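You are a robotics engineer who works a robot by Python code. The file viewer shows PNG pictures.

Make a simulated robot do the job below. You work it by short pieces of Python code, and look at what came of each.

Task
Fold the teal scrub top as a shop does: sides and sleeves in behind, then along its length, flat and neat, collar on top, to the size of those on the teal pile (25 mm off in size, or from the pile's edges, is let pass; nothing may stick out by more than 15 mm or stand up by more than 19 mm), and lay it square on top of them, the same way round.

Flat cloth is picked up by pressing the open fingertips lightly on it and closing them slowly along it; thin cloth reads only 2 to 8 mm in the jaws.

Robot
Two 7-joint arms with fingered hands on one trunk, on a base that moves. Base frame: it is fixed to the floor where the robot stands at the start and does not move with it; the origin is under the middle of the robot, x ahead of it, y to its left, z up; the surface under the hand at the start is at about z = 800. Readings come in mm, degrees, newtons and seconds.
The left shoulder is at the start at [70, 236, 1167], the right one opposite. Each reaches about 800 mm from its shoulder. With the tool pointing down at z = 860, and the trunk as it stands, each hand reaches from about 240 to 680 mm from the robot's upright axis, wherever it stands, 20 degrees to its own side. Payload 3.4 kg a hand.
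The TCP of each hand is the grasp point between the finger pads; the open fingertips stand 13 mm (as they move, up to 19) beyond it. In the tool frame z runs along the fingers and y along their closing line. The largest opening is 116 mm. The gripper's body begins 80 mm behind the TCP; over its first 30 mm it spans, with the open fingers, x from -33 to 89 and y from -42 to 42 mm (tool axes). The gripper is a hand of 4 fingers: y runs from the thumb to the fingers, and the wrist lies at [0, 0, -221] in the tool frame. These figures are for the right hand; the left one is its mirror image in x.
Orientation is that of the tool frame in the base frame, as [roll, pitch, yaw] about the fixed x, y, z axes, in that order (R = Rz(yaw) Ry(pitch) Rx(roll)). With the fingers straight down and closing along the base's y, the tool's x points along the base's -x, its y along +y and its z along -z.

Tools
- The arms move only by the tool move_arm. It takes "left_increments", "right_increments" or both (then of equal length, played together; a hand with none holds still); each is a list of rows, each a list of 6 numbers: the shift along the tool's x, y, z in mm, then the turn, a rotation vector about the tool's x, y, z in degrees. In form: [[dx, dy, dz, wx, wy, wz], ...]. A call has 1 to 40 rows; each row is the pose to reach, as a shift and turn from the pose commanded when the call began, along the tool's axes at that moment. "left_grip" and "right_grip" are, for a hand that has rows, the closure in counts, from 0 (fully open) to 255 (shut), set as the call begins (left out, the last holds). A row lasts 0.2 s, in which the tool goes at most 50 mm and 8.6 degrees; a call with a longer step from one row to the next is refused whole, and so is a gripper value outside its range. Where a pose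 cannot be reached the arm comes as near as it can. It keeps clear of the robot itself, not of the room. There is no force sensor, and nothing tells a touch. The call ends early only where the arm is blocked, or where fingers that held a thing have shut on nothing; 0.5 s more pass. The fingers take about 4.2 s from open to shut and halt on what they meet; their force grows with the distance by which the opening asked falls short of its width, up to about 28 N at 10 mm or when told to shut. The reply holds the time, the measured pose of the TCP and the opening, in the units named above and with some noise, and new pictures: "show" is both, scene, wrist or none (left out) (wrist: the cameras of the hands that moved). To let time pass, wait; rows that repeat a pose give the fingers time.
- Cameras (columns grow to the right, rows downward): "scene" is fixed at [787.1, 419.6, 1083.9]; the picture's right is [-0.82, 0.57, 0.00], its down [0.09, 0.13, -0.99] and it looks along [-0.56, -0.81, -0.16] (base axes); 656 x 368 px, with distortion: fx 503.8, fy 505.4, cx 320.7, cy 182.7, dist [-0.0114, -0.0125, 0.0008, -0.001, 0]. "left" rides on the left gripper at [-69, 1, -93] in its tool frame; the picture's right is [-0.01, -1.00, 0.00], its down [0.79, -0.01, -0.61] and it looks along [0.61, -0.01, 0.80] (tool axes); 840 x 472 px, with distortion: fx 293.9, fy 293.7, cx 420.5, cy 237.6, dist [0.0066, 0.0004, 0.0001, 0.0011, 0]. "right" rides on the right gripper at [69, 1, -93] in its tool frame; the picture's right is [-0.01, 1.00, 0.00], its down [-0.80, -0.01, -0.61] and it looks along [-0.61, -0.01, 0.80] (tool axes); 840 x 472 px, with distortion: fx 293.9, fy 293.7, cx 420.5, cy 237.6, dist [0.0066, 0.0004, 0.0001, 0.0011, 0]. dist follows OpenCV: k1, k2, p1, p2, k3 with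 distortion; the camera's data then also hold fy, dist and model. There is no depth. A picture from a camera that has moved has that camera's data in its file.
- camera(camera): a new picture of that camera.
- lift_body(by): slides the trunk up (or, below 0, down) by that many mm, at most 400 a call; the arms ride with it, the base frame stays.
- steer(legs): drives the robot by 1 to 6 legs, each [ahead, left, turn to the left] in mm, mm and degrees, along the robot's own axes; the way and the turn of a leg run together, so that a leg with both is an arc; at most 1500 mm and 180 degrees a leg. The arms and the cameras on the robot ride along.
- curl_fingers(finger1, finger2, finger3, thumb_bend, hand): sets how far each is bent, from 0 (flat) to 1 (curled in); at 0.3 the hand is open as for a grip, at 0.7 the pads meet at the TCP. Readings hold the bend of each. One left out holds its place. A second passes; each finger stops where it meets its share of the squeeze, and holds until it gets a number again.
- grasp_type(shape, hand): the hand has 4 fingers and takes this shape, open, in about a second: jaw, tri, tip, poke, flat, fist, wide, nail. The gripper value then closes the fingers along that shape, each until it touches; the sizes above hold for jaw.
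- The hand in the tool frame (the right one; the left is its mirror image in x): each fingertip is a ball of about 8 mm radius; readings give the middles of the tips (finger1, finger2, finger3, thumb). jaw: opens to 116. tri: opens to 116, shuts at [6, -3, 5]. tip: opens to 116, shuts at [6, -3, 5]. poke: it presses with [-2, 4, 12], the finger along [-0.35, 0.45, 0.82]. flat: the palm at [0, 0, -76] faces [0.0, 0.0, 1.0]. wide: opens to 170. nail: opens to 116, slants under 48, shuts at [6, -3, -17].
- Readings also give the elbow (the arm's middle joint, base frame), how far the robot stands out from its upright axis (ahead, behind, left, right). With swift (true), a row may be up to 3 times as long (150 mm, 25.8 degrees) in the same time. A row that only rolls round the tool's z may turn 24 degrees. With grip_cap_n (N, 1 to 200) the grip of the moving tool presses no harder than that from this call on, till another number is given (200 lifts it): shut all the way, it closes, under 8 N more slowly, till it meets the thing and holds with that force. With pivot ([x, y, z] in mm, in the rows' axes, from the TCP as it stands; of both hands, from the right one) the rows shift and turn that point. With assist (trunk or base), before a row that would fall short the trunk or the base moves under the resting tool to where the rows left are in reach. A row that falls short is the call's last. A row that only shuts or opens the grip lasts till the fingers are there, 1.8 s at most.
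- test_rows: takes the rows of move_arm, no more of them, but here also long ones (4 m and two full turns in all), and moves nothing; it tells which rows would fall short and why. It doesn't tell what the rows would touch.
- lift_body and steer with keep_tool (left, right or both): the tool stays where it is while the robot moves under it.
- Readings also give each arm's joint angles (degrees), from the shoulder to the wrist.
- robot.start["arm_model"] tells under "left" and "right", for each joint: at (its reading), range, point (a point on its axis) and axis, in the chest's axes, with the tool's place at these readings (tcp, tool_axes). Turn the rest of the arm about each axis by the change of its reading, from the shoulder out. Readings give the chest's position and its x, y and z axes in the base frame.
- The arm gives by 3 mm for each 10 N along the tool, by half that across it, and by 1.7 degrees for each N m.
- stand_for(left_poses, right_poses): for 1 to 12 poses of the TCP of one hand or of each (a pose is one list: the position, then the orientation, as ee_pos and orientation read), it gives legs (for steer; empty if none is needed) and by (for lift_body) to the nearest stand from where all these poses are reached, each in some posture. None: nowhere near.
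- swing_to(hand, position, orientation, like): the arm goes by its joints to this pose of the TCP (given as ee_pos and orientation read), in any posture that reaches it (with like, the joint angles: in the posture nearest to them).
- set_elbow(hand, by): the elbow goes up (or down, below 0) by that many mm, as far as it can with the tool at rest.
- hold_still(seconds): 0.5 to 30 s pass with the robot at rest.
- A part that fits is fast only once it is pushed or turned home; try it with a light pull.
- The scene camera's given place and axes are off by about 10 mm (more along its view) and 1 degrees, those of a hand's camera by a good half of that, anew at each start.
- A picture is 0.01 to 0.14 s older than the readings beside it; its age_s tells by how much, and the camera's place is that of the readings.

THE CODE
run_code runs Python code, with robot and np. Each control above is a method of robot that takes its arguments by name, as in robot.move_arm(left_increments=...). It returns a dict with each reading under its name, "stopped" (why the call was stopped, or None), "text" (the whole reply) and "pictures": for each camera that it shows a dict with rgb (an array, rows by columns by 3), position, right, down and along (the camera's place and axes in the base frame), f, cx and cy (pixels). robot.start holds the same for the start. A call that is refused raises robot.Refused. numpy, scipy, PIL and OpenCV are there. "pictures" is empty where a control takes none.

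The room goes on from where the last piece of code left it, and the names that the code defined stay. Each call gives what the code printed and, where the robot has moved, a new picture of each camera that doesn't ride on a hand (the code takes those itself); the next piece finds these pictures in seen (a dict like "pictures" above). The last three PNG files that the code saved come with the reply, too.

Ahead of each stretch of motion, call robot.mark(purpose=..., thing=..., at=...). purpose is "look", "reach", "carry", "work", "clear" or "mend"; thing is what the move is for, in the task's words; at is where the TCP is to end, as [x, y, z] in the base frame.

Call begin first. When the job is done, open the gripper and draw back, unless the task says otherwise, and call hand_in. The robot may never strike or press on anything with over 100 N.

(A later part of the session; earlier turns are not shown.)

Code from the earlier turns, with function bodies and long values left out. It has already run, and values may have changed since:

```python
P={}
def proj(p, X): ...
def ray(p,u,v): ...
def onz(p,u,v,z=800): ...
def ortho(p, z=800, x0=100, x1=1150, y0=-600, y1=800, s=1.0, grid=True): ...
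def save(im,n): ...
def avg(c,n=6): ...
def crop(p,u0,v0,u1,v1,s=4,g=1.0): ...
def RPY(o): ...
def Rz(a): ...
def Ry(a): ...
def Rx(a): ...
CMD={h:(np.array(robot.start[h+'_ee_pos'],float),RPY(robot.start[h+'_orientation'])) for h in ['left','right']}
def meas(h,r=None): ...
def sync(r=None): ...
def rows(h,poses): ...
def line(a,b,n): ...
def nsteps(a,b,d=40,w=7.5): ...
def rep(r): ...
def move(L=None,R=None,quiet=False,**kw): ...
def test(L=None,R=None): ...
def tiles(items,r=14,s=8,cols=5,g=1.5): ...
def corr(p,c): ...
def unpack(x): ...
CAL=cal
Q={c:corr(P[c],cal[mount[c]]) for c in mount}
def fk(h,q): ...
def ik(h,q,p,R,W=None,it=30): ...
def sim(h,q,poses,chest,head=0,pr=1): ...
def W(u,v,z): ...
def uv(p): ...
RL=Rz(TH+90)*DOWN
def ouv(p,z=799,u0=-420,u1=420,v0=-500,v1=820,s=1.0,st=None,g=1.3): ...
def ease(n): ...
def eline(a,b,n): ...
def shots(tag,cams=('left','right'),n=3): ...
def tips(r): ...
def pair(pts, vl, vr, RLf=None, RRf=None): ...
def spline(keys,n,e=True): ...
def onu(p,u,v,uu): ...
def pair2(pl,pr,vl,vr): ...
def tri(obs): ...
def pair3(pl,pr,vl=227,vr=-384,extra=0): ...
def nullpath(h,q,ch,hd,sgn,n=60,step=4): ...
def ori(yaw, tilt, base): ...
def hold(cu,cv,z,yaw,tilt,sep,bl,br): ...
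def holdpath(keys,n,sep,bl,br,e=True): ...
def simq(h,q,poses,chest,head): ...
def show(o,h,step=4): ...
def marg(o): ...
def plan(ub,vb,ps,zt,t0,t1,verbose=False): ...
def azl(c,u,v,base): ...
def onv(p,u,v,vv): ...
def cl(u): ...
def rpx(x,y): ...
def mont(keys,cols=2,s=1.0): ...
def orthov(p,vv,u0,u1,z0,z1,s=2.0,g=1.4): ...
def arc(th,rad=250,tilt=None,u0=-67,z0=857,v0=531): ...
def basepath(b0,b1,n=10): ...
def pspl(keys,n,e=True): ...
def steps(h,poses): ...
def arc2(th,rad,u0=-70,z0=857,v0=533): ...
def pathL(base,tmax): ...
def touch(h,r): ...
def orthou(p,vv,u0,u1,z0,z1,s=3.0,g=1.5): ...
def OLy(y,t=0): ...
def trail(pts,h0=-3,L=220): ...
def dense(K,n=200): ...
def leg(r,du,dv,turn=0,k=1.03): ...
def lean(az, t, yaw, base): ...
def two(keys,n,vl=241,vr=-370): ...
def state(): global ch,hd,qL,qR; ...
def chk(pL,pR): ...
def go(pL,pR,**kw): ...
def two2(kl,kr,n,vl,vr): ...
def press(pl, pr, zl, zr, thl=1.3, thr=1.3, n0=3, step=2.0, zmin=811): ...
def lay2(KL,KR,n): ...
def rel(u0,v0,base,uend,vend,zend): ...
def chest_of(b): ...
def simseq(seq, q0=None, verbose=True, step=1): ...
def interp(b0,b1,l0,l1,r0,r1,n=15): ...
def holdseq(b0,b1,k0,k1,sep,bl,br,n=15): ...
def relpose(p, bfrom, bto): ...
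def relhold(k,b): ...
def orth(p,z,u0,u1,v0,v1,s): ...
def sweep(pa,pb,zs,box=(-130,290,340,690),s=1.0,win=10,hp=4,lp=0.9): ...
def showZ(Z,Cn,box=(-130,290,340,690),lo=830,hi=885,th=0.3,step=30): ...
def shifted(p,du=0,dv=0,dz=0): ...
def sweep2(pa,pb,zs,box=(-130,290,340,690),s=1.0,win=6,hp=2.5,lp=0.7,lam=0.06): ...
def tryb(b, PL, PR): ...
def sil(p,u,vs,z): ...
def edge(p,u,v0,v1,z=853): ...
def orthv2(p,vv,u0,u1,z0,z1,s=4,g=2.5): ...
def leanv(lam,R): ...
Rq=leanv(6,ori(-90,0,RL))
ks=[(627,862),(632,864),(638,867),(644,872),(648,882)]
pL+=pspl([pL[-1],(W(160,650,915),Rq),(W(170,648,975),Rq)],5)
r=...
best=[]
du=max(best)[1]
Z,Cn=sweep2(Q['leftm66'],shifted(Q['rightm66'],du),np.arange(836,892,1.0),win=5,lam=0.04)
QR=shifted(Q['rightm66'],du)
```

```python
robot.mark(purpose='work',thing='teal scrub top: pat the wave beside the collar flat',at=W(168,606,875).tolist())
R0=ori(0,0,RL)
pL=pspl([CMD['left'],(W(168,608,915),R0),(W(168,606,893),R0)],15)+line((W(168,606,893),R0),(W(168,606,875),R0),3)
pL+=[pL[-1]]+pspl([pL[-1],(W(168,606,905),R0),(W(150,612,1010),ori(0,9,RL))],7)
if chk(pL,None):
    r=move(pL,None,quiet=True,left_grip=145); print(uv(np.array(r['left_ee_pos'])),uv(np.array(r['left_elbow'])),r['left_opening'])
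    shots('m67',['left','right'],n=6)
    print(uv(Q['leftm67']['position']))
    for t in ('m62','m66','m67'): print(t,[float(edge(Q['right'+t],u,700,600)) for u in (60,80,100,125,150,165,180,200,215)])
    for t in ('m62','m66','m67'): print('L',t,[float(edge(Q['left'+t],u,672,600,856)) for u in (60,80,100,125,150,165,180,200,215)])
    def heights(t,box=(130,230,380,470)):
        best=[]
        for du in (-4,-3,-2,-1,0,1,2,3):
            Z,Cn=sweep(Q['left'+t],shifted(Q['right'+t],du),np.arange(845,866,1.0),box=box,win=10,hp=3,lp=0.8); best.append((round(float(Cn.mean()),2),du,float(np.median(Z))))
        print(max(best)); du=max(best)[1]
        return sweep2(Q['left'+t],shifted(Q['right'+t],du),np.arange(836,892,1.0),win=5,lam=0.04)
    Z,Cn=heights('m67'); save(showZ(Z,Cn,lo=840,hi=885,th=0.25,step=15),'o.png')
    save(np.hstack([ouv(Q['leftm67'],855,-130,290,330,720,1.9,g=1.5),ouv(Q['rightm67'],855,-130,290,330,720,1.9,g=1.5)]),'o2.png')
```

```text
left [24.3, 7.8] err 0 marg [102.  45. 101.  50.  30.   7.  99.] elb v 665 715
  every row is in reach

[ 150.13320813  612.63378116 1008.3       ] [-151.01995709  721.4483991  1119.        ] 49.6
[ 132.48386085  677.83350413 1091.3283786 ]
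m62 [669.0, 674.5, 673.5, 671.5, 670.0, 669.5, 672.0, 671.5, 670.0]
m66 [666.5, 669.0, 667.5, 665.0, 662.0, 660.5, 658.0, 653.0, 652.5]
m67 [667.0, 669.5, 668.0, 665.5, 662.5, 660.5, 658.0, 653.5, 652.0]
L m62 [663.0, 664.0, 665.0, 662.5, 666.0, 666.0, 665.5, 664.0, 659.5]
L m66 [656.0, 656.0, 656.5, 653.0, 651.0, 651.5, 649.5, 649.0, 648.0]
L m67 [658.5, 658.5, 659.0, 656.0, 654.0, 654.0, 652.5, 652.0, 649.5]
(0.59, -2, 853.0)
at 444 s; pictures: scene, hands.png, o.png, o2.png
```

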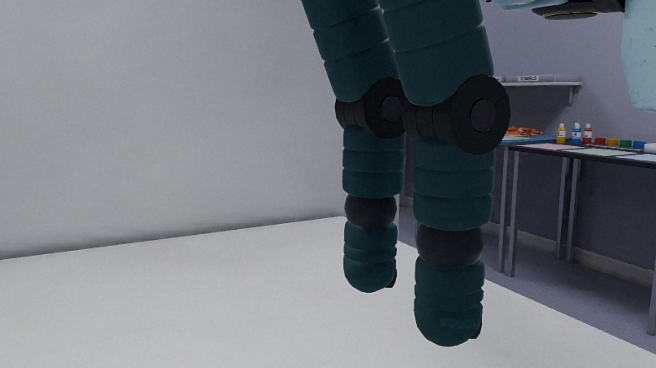

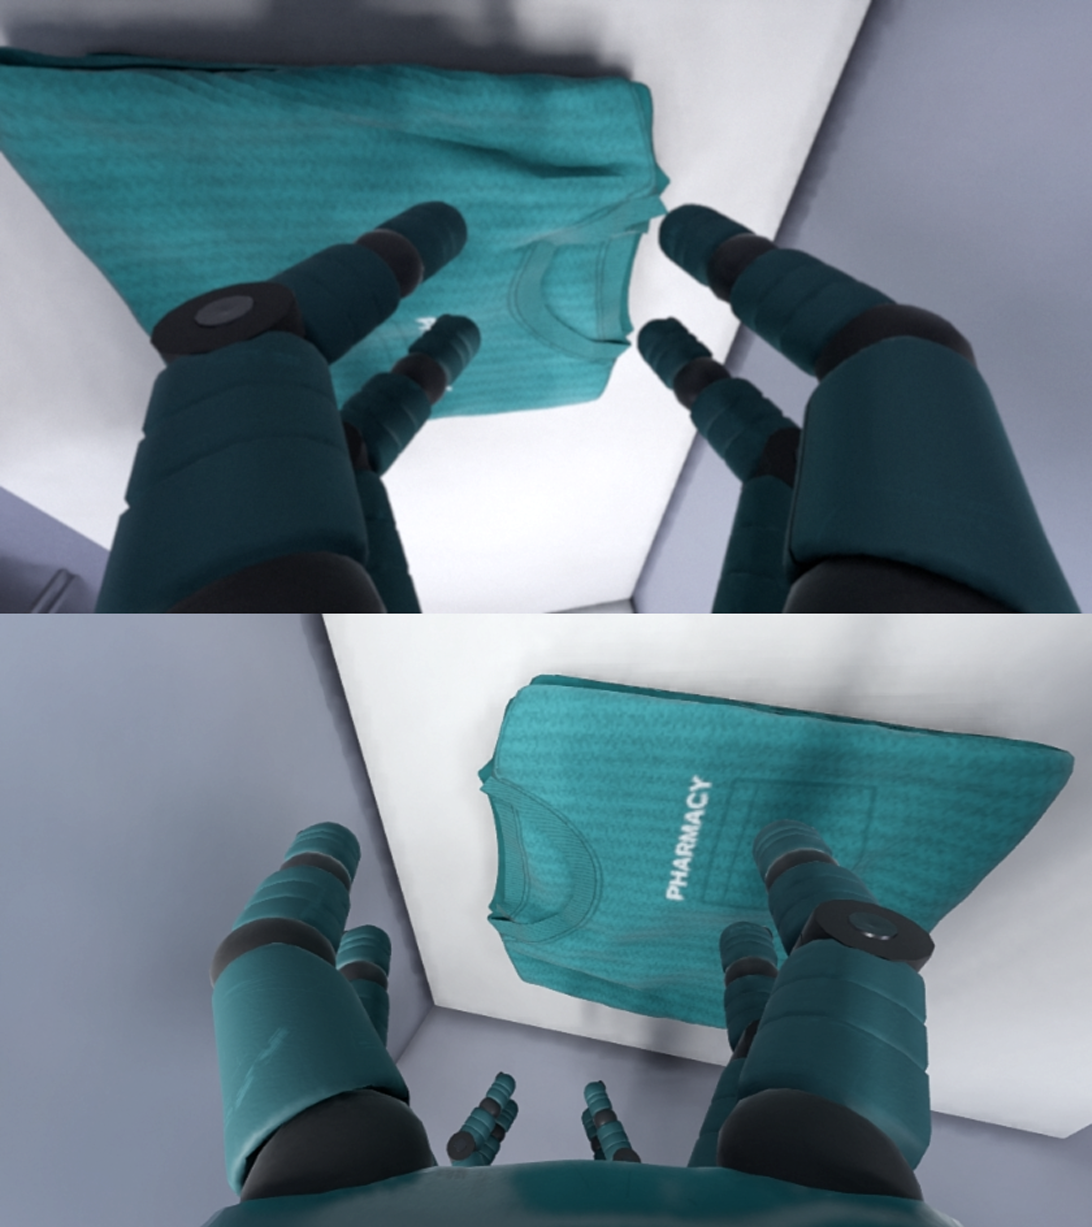

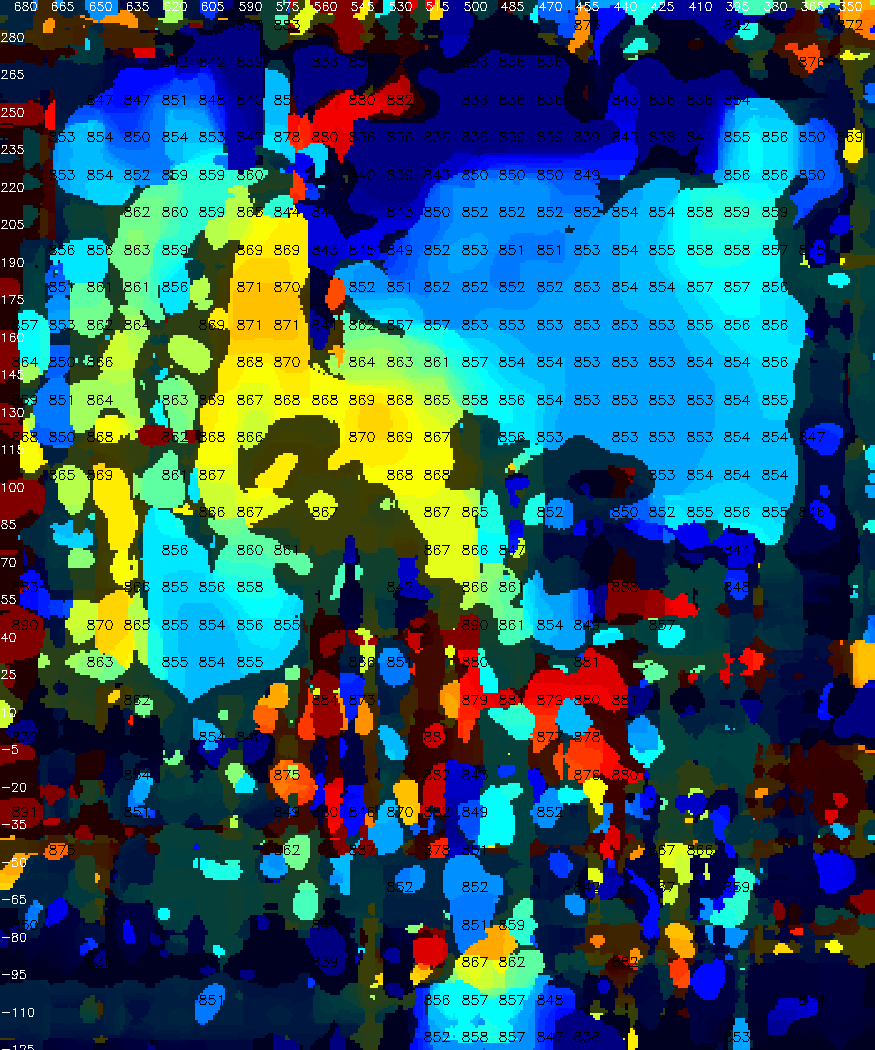

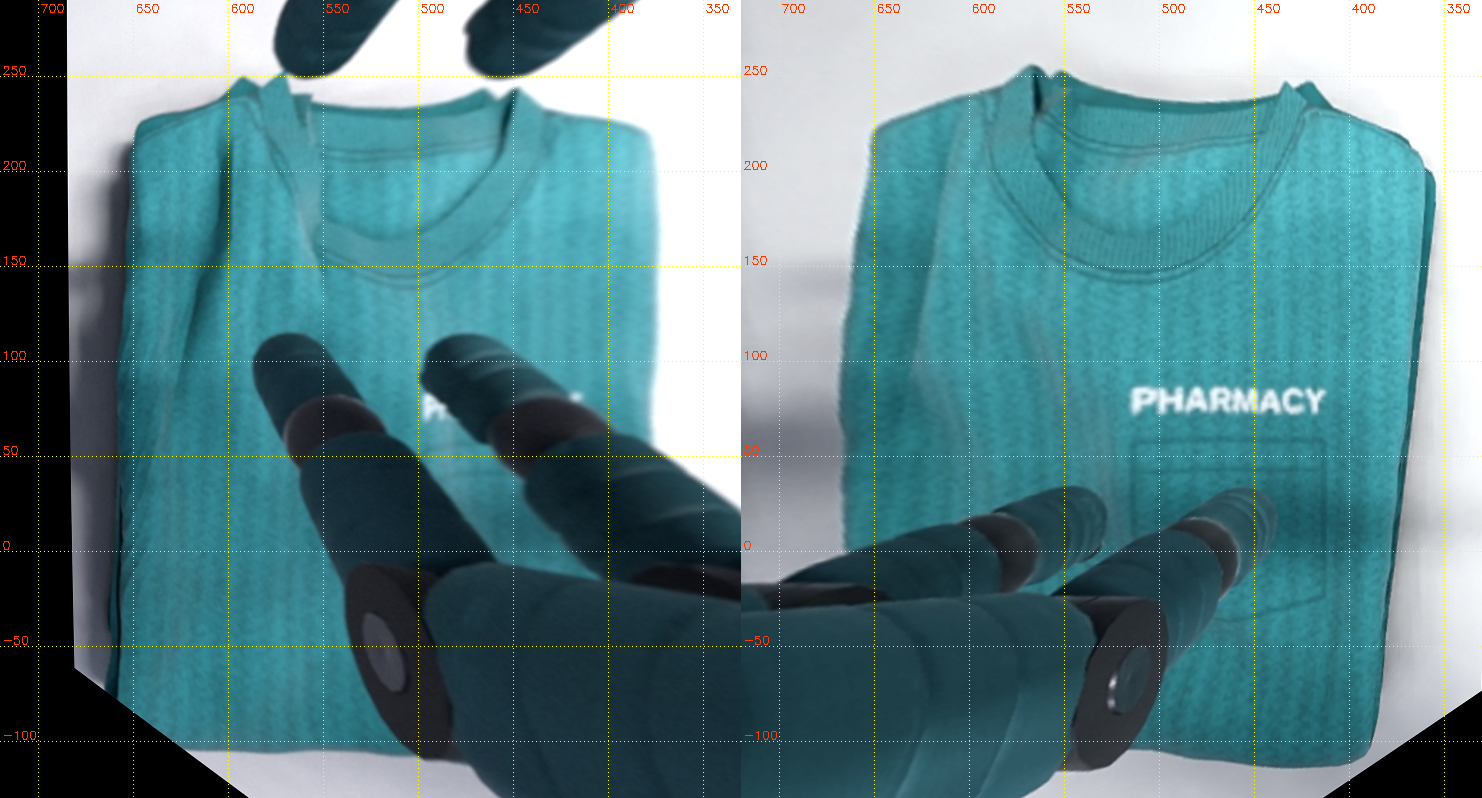

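```python
robot.mark(purpose='work',thing='teal scrub top: press the wave and the chest swell flat',at=W(150,561,861).tolist())
pL=pspl([CMD['left'],(W(150,563,910),R0),(W(150,561,885),R0)],7)+line((W(150,561,885),R0),(W(150,561,861),R0),4)
if chk(pL,None):
    r=move(pL,None,quiet=True,left_grip=178); print(touch('left',r),uv(np.array(r['left_ee_pos'])))
    shots('m68',['left','right'],n=3)
    save(np.hstack([ouv(Q['rightm67'],855,-130,290,330,720,1.9,g=1.5),ouv(Q['rightm68'],855,-130,290,330,720,1.9,g=1.5)]),'o2.png')
```

```text
left [24.1, 2.0] err 0 marg [111.  45.  99.  57.  33.   9. 145.] elb v 663 715
  every row is in reach

(0.4, [4.0, 4.6, 4.9, 3.0], 35.1) [150.16712352 561.12437571 861.4       ]
at 447 s; pictures: scene, hands.png, o2.png
```

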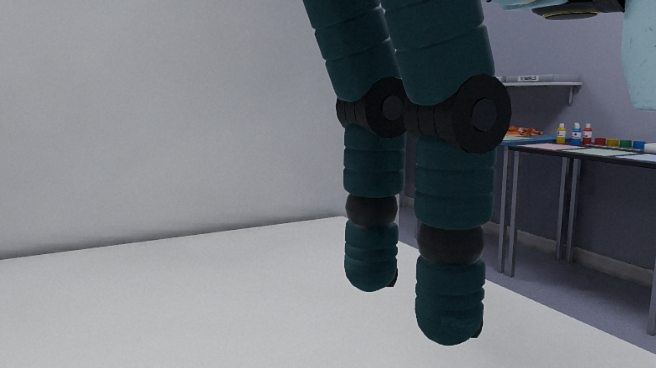

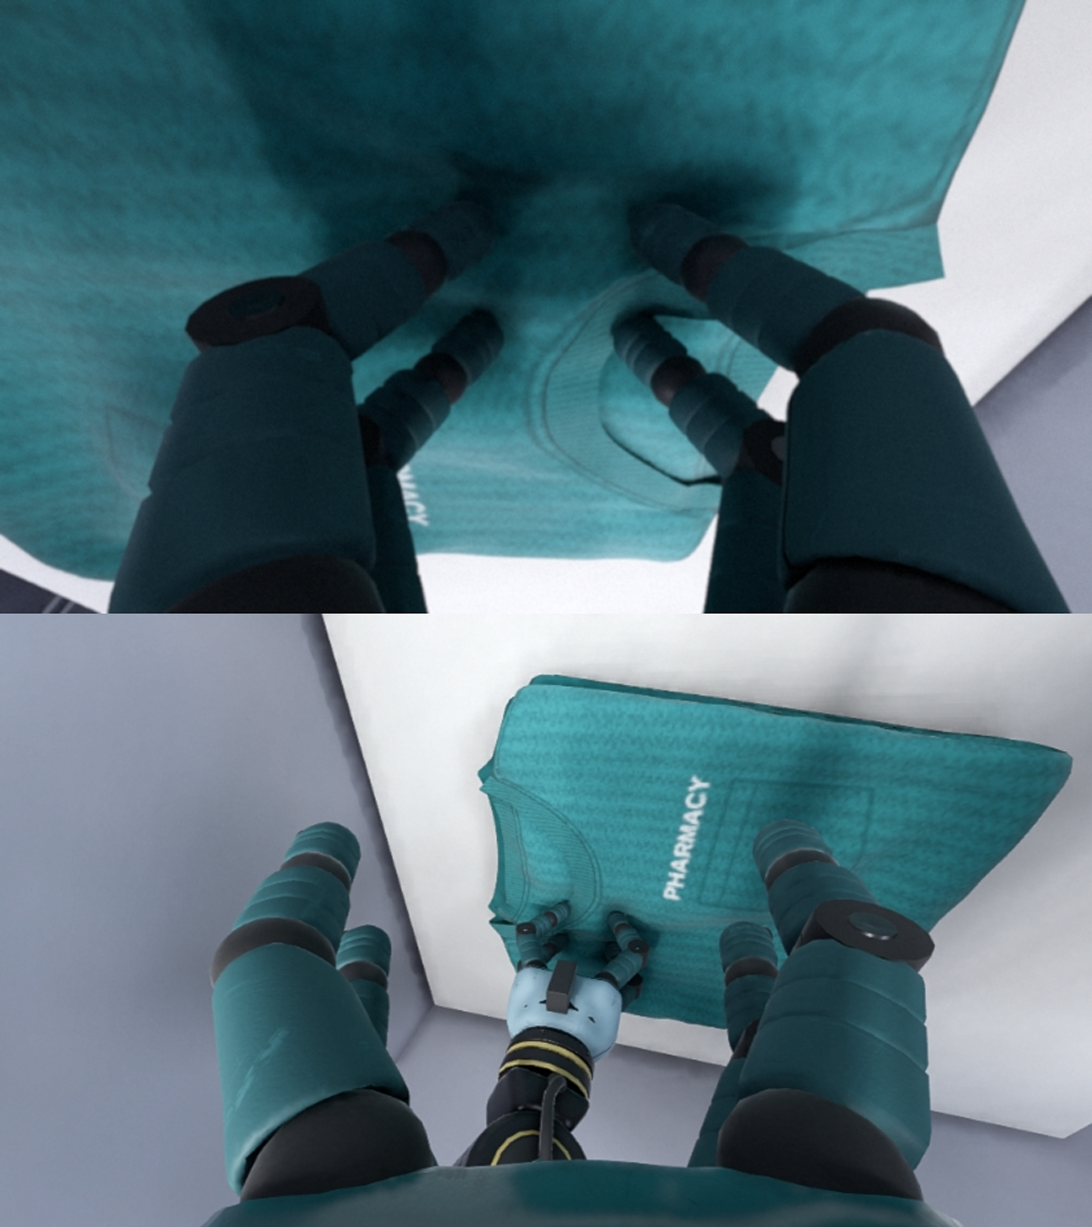

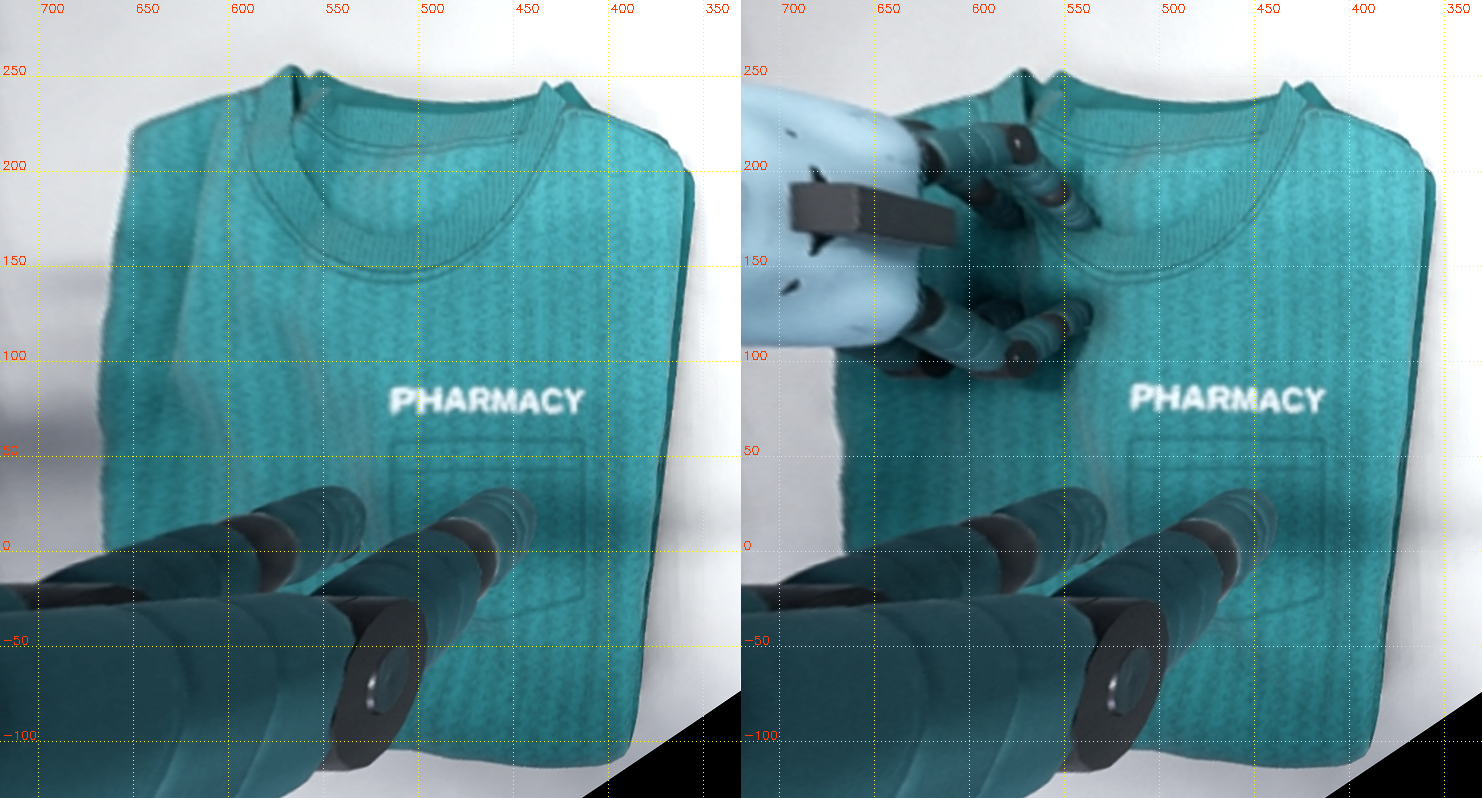

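```python
r=move([(W(150,561,858.5),R0)]*3,None,quiet=True); print(touch('left',r))
pL=line(CMD['left'],(W(150,561,885),R0),2)
r=move(pL,None,quiet=True)
pL=pspl([CMD['left'],(W(146,570,925),ori(0,2,RL)),(W(120,612,1020),ori(0,9,RL))],8)
if chk(pL,None):
    r=move(pL,None,quiet=True,left_grip=0); print(uv(np.array(r['left_ee_pos'])),uv(np.array(r['left_elbow'])),r['left_opening'])
    shots('m69',['left','right'],n=6)
    for t in ('m62','m67','m69'): print(t,[float(edge(Q['right'+t],u,700,600)) for u in (60,80,100,125,150,165,180,200,215)])
    for t in ('m62','m67','m69'): print('L',t,[float(edge(Q['left'+t],u,672,600,856)) for u in (60,80,100,125,150,165,180,200,215)])
    Z,Cn=heights('m69'); save(showZ(Z,Cn,lo=840,hi=885,th=0.25,step=15),'o.png')
    save(np.hstack([ouv(Q['leftm69'],855,-130,290,330,720,1.9,g=1.5),ouv(Q['rightm69'],855,-130,290,330,720,1.9,g=1.5)]),'o2.png')
```

```text
(1.8, [4.0, 4.6, 4.9, 4.5], 33.6)
  left [22.8, 1.5] err 0 marg [113.  48.  99.  54.  35.   7. 141.] elb v 675 741
  every row is in reach

[ 120.04830044  612.80209331 1018.4       ] [-167.65140798  750.23024826 1130.        ] 115.9
m62 [669.0, 674.5, 673.5, 671.5, 670.0, 669.5, 672.0, 671.5, 670.0]
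m67 [667.0, 669.5, 668.0, 665.5, 662.5, 660.5, 658.0, 653.5, 652.0]
m69 [669.0, 673.0, 672.5, 670.5, 669.5, 669.0, 666.5, 661.5, 660.0]
L m62 [663.0, 664.0, 665.0, 662.5, 666.0, 666.0, 665.5, 664.0, 659.5]
L m67 [658.5, 658.5, 659.0, 656.0, 654.0, 654.0, 652.5, 652.0, 649.5]
L m69 [661.0, 662.5, 664.0, 662.5, 662.5, 662.0, 660.0, 660.0, 655.5]
(0.6, -2, 854.0)
at 451 s; pictures: scene, hands.png, o.png, o2.png
```

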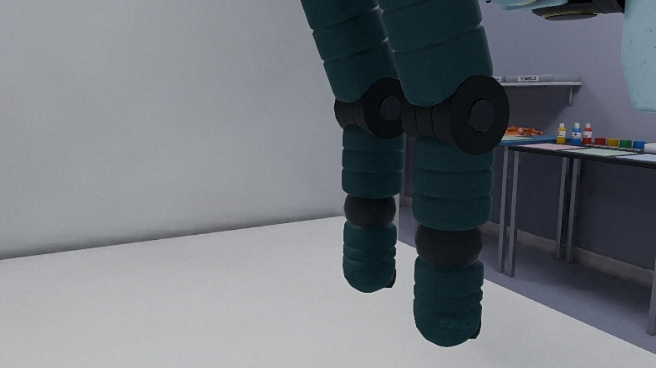

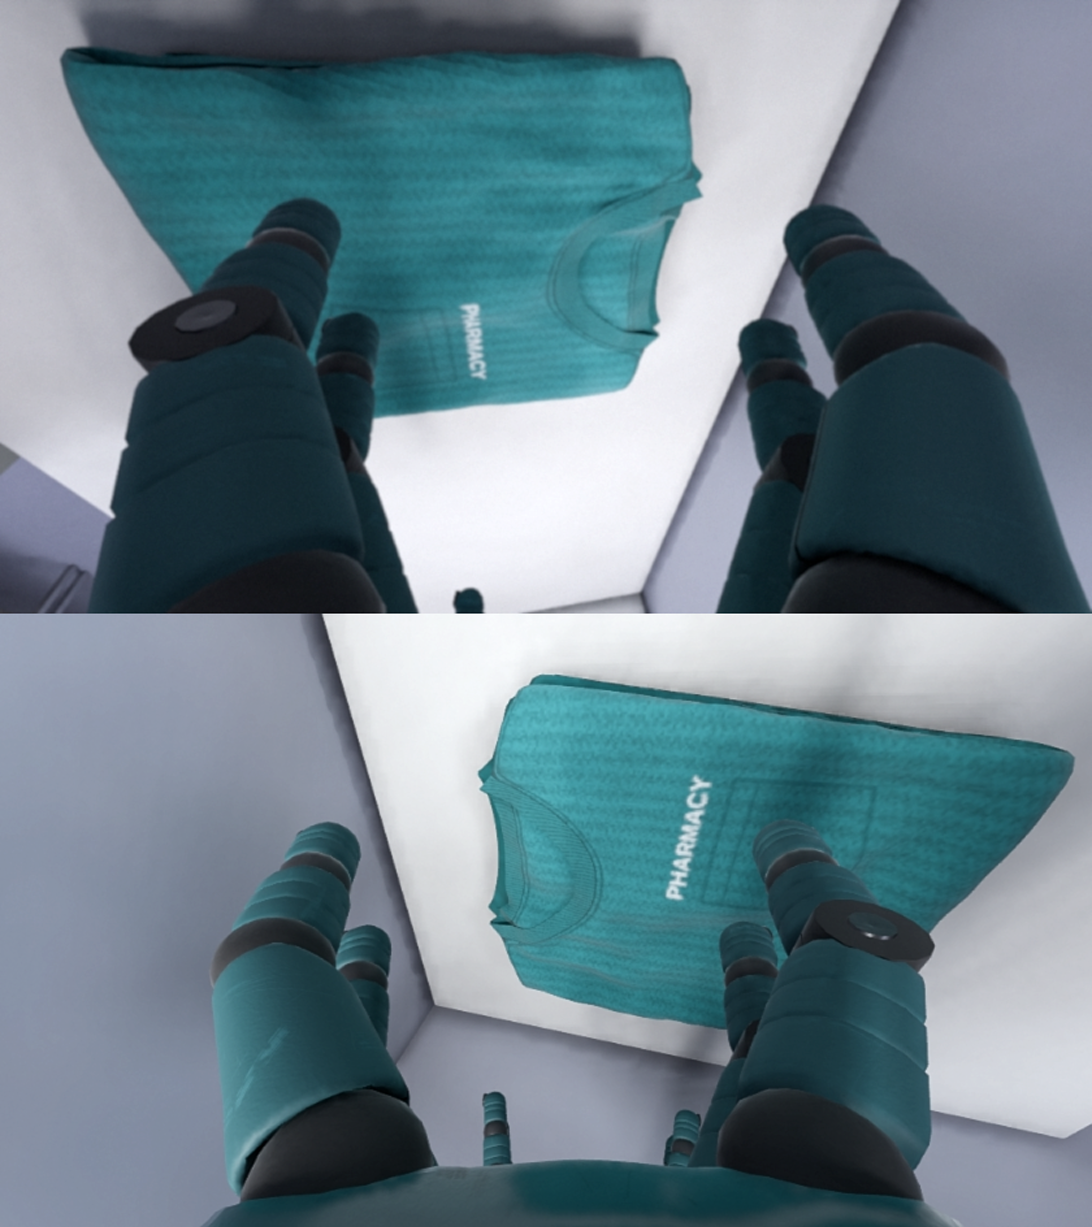

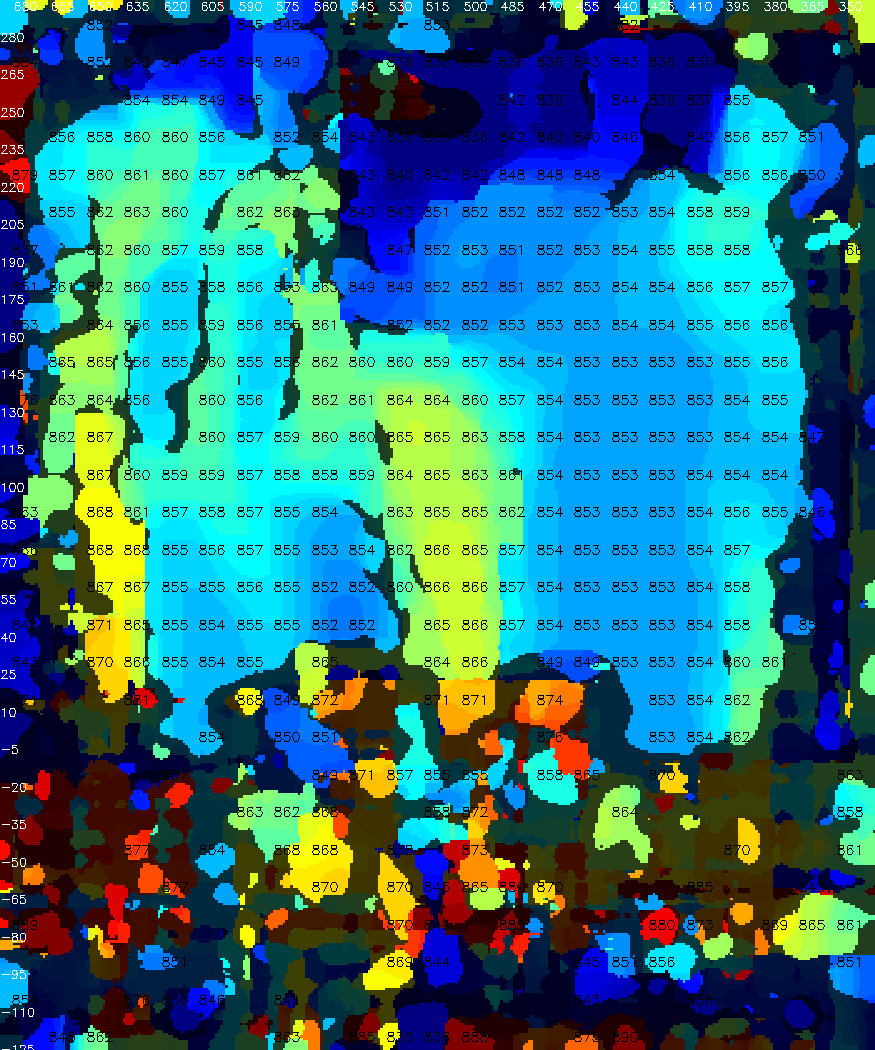

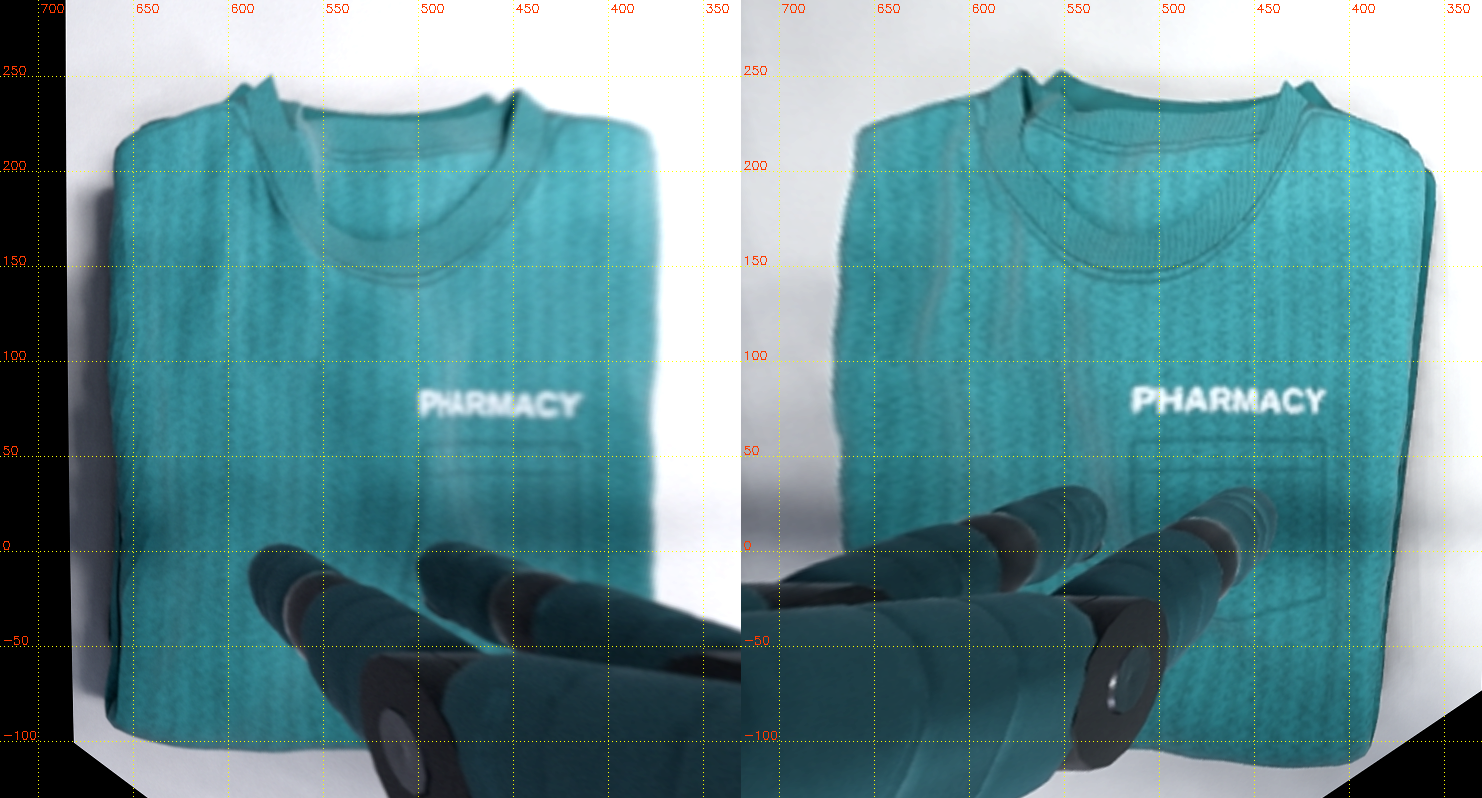

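```python
robot.mark(purpose='mend',thing='teal scrub top: slide the left shoulder fold in to the pile\'s edge',at=W(160,628,861).tolist())
pL=pspl([CMD['left'],(W(158,648,915),Rq),(W(160,650,875),Rq)],17)+line((W(160,650,875),Rq),(W(160,650,860),Rq),2)
if chk(pL,None):
    r=move(pL,None,quiet=True,left_grip=182); print(touch('left',r),uv(np.array(r['left_ee_pos'])),r['left_opening'],uv(np.array(r['left_elbow'])))
    shots('m70',['left'],n=2)
```

```text
left [21.3, 7.2] err 0 marg [106.  56.  90.  48.  46.  10.  93.] elb v 707 752
  every row is in reach

(-1.0, [4.7, 3.8, 5.8, 4.3], 31.9) [160.58876699 650.0911074  859.        ] 31.9 [-143.76930958  707.39748771 1115.        ]
at 456 s; pictures: scene, hands.png
```

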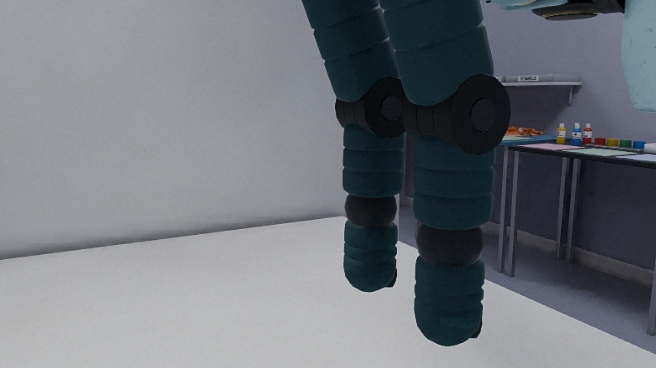

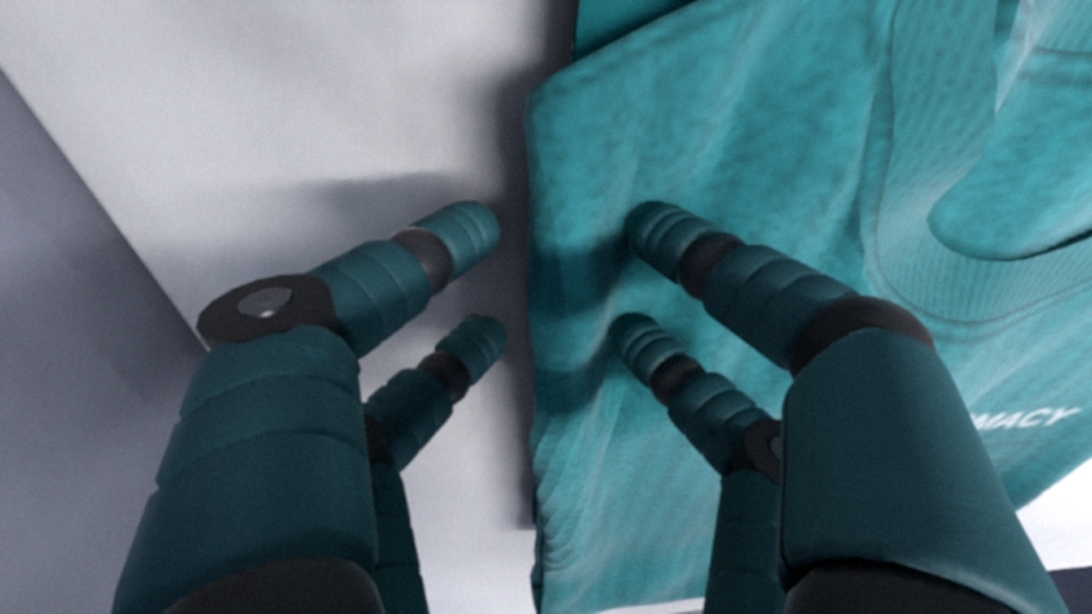

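```python
print([float(edge(Q['leftm70'],u,666,630,856)) for u in (110,130,160,200,210)])
r=move([CMD['left']]*1,None,quiet=True,left_grip=255); print(touch('left',r))
r=move(eline(CMD['left'],(W(160,629,861.5),Rq),6),None,quiet=True); print(touch('left',r),uv(np.array(r['left_ee_pos'])))
ks=[(631,862),(636,864),(641,867),(646,872),(649,882)]
pL=[(W(160,v,z),Rq) for v,z in ks]
pL+=pspl([pL[-1],(W(160,648,910),Rq),(W(120,612,1020),ori(0,9,RL))],17)
if chk(pL,None):
    r=move(pL[:7],None,quiet=True,left_grip=170)
    r=move(pL[7:],None,quiet=True,left_grip=0); print(uv(np.array(r['left_ee_pos'])),uv(np.array(r['left_elbow'])),r['left_opening'])
    shots('m71',['left','right'],n=6)
    for t in ('m67','m69','m71'): print('L',t,[float(edge(Q['left'+t],u,672,600,856)) for u in (60,80,100,125,150,165,180,200,215)])
    Z,Cn=heights('m71'); save(showZ(Z,Cn,lo=840,hi=885,th=0.25,step=15),'o.png')
    save(np.hstack([ouv(Q['leftm71'],855,-130,290,330,720,1.9,g=1.5),ouv(Q['rightm71'],855,-130,290,330,720,1.9,g=1.5)]),'o2.png')
```

```text
[658.0, 657.5, 659.0, 658.0, 658.5]
(0.0, [5.5, 4.2, 6.2, 4.5], 0.0)
(-1.1, [5.5, 4.2, 6.2, 4.5], 0.0) [160.23913357 630.90836107 860.4       ]
  left [20.4, 7.0] err 0 marg [104.  55.  88.  49.  48.  11.  94.] elb v 703 753
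  every row is in reach

[ 120.48973368  612.56728127 1018.6       ] [-167.80542861  751.21831589 1134.        ] 115.3
L m67 [658.5, 658.5, 659.0, 656.0, 654.0, 654.0, 652.5, 652.0, 649.5]
L m69 [661.0, 662.5, 664.0, 662.5, 662.5, 662.0, 660.0, 660.0, 655.5]
L m71 [657.5, 657.5, 658.0, 655.0, 653.5, 652.0, 651.0, 651.0, 648.5]
(0.61, -2, 853.0)
at 465 s; pictures: scene, hands.png, o.png, o2.png
```

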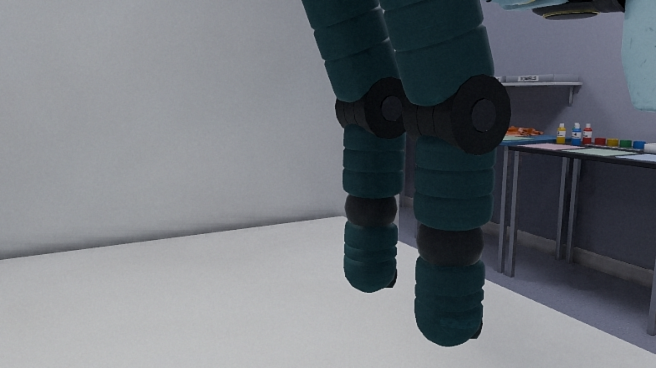

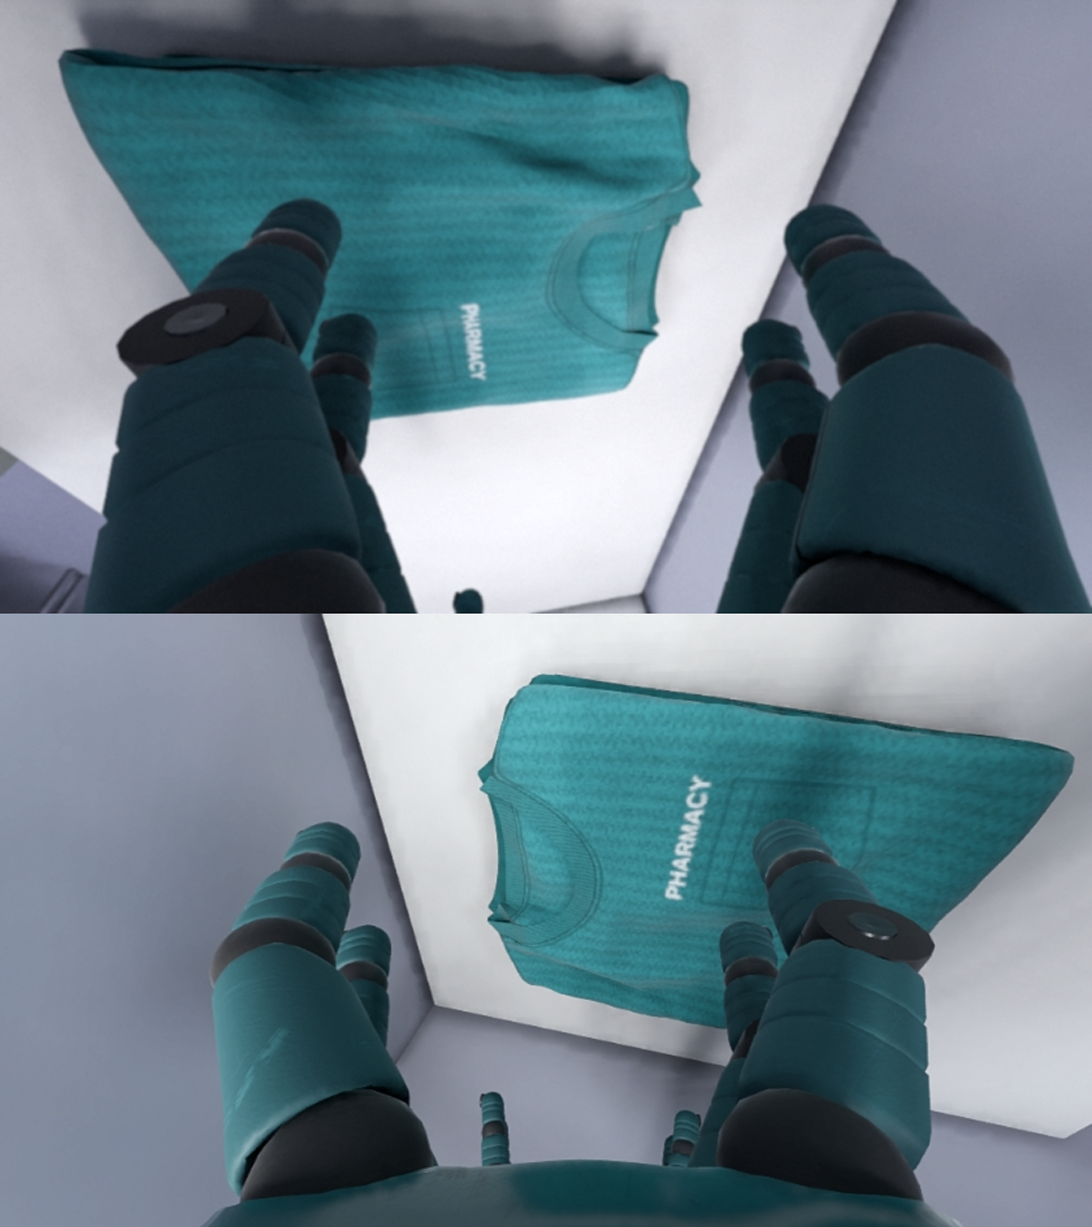

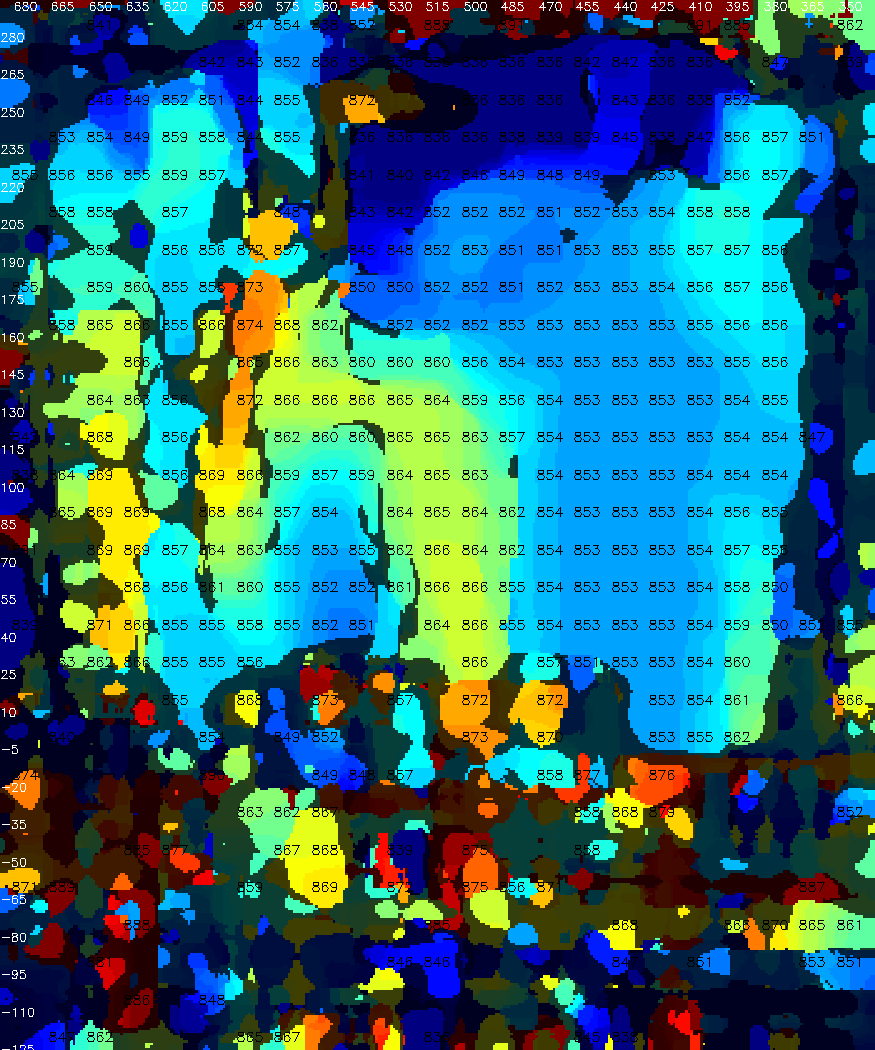

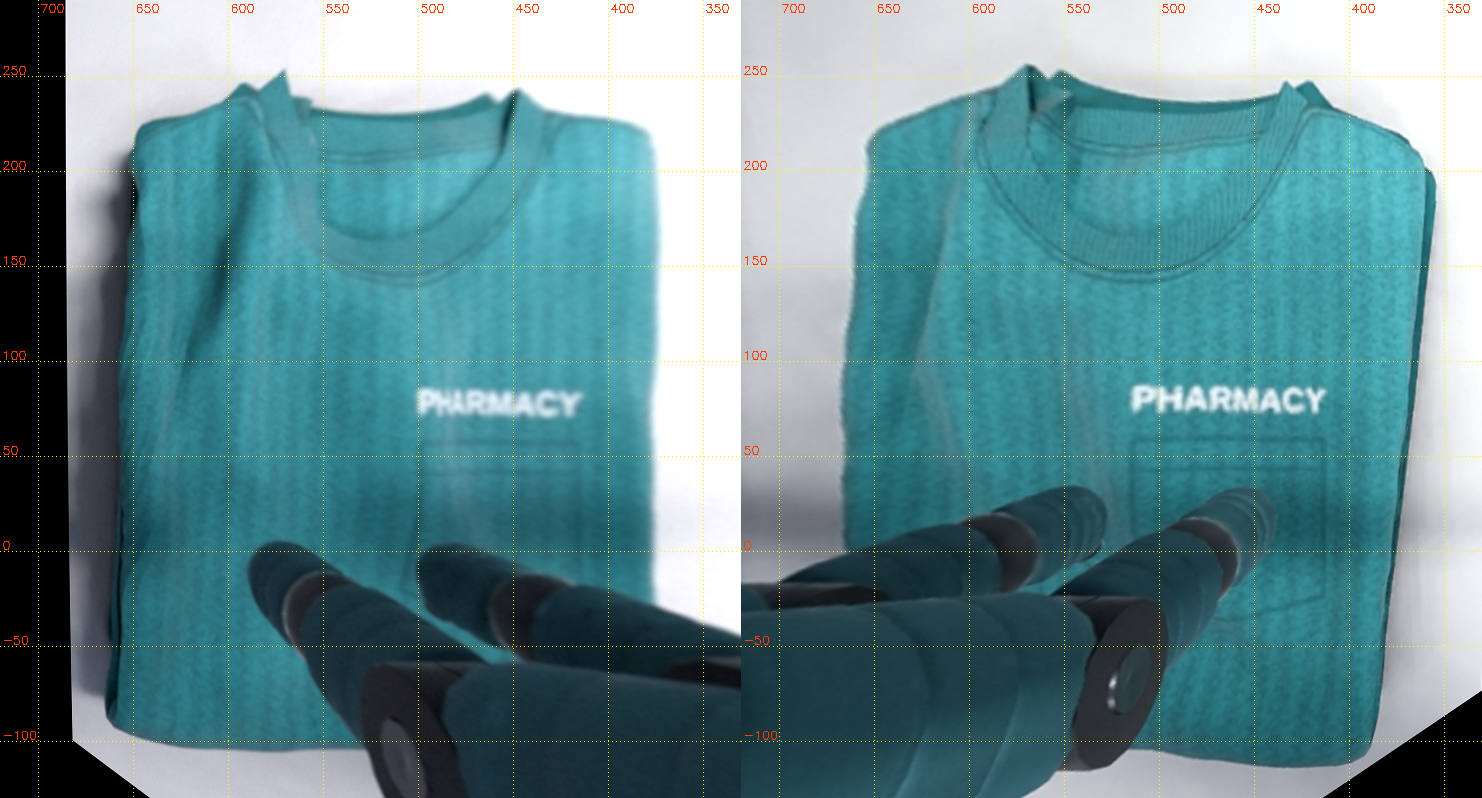

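```python
robot.mark(purpose='work',thing='teal scrub top: press the wave beside the collar flat',at=W(162,605,861).tolist())
def pinpose(lam,zo,u=162,vo=624):
    s,c_=np.sin(np.radians(lam)),np.cos(np.radians(lam))
    return (W(u,vo-(19*c_-4.5*s),zo+19*s+4.5*c_),leanv(lam,R0))
pL=pspl([CMD['left'],pinpose(18,905),pinpose(18,878)],8)+line(pinpose(18,878),pinpose(18,854.5),4)+[pinpose(l,854.5) for l in (18,14,10,6,2,2)]
if chk(pL,None):
    r=move(pL,None,quiet=True,left_grip=188); print(touch('left',r),uv(np.array(r['left_ee_pos'])),r['left_opening'],uv(np.array(r['left_elbow'])))
    shots('m72',['left','right'],n=2)
    save(np.vstack([P['leftm72']['rgb'],P['rightm72']['rgb']]).astype(np.uint8),'o3.png')
    r=move([pinpose(l,z) for l,z in ((7,854.5),(13,855),(16,860),(16,872),(15,890))],None,quiet=True)
    pL=pspl([CMD['left'],(W(120,612,1020),ori(0,9,RL))],8)
    if chk(pL,None):
        r=move(pL,None,quiet=True,left_grip=0); print(uv(np.array(r['left_ee_pos'])),uv(np.array(r['left_elbow'])),r['left_opening'])
        for k in ('left','right'):
            P[k+'m73']=avg(k,6); Q[k+'m73']=corr(P[k+'m73'],CAL[k])
        for t in ('m69','m71','m73'): print('L',t,[float(edge(Q['left'+t],u,672,600,856)) for u in (60,80,100,125,150,165,180,200,215)])
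        Z,Cn=heights('m73'); save(showZ(Z,Cn,lo=840,hi=885,th=0.25,step=15),'o.png')
        save(np.hstack([ouv(Q['leftm73'],855,-130,290,330,720,1.9,g=1.5),ouv(Q['rightm73'],855,-130,290,330,720,1.9,g=1.5)]),'o2.png')
```

```text
left [21.7, 4.0] err 0 marg [109.  50.  93.  45.  42.  12. 141.] elb v 682 748
  every row is in reach

(1.54, [5.5, 4.1, 5.3, 4.5], 30.4) [162.93099099 603.90069728 861.2       ] 30.4 [-135.81250286  682.32381174 1105.        ]
  left [19.7, 2.7] err 0 marg [109.  56. 101.  54.  46.  10. 139.] elb v 709 752
  every row is in reach

[ 119.98669219  613.19732036 1018.7       ] [-167.95944923  752.20638352 1135.        ] 116.1
L m69 [661.0, 662.5, 664.0, 662.5, 662.5, 662.0, 660.0, 660.0, 655.5]
L m71 [657.5, 657.5, 658.0, 655.0, 653.5, 652.0, 651.0, 651.0, 648.5]
L m73 [659.0, 660.0, 660.5, 658.5, 658.0, 657.0, 656.0, 656.5, 651.0]
(0.61, -2, 854.0)
at 473 s; pictures: scene, o3.png, o.png, o2.png
```

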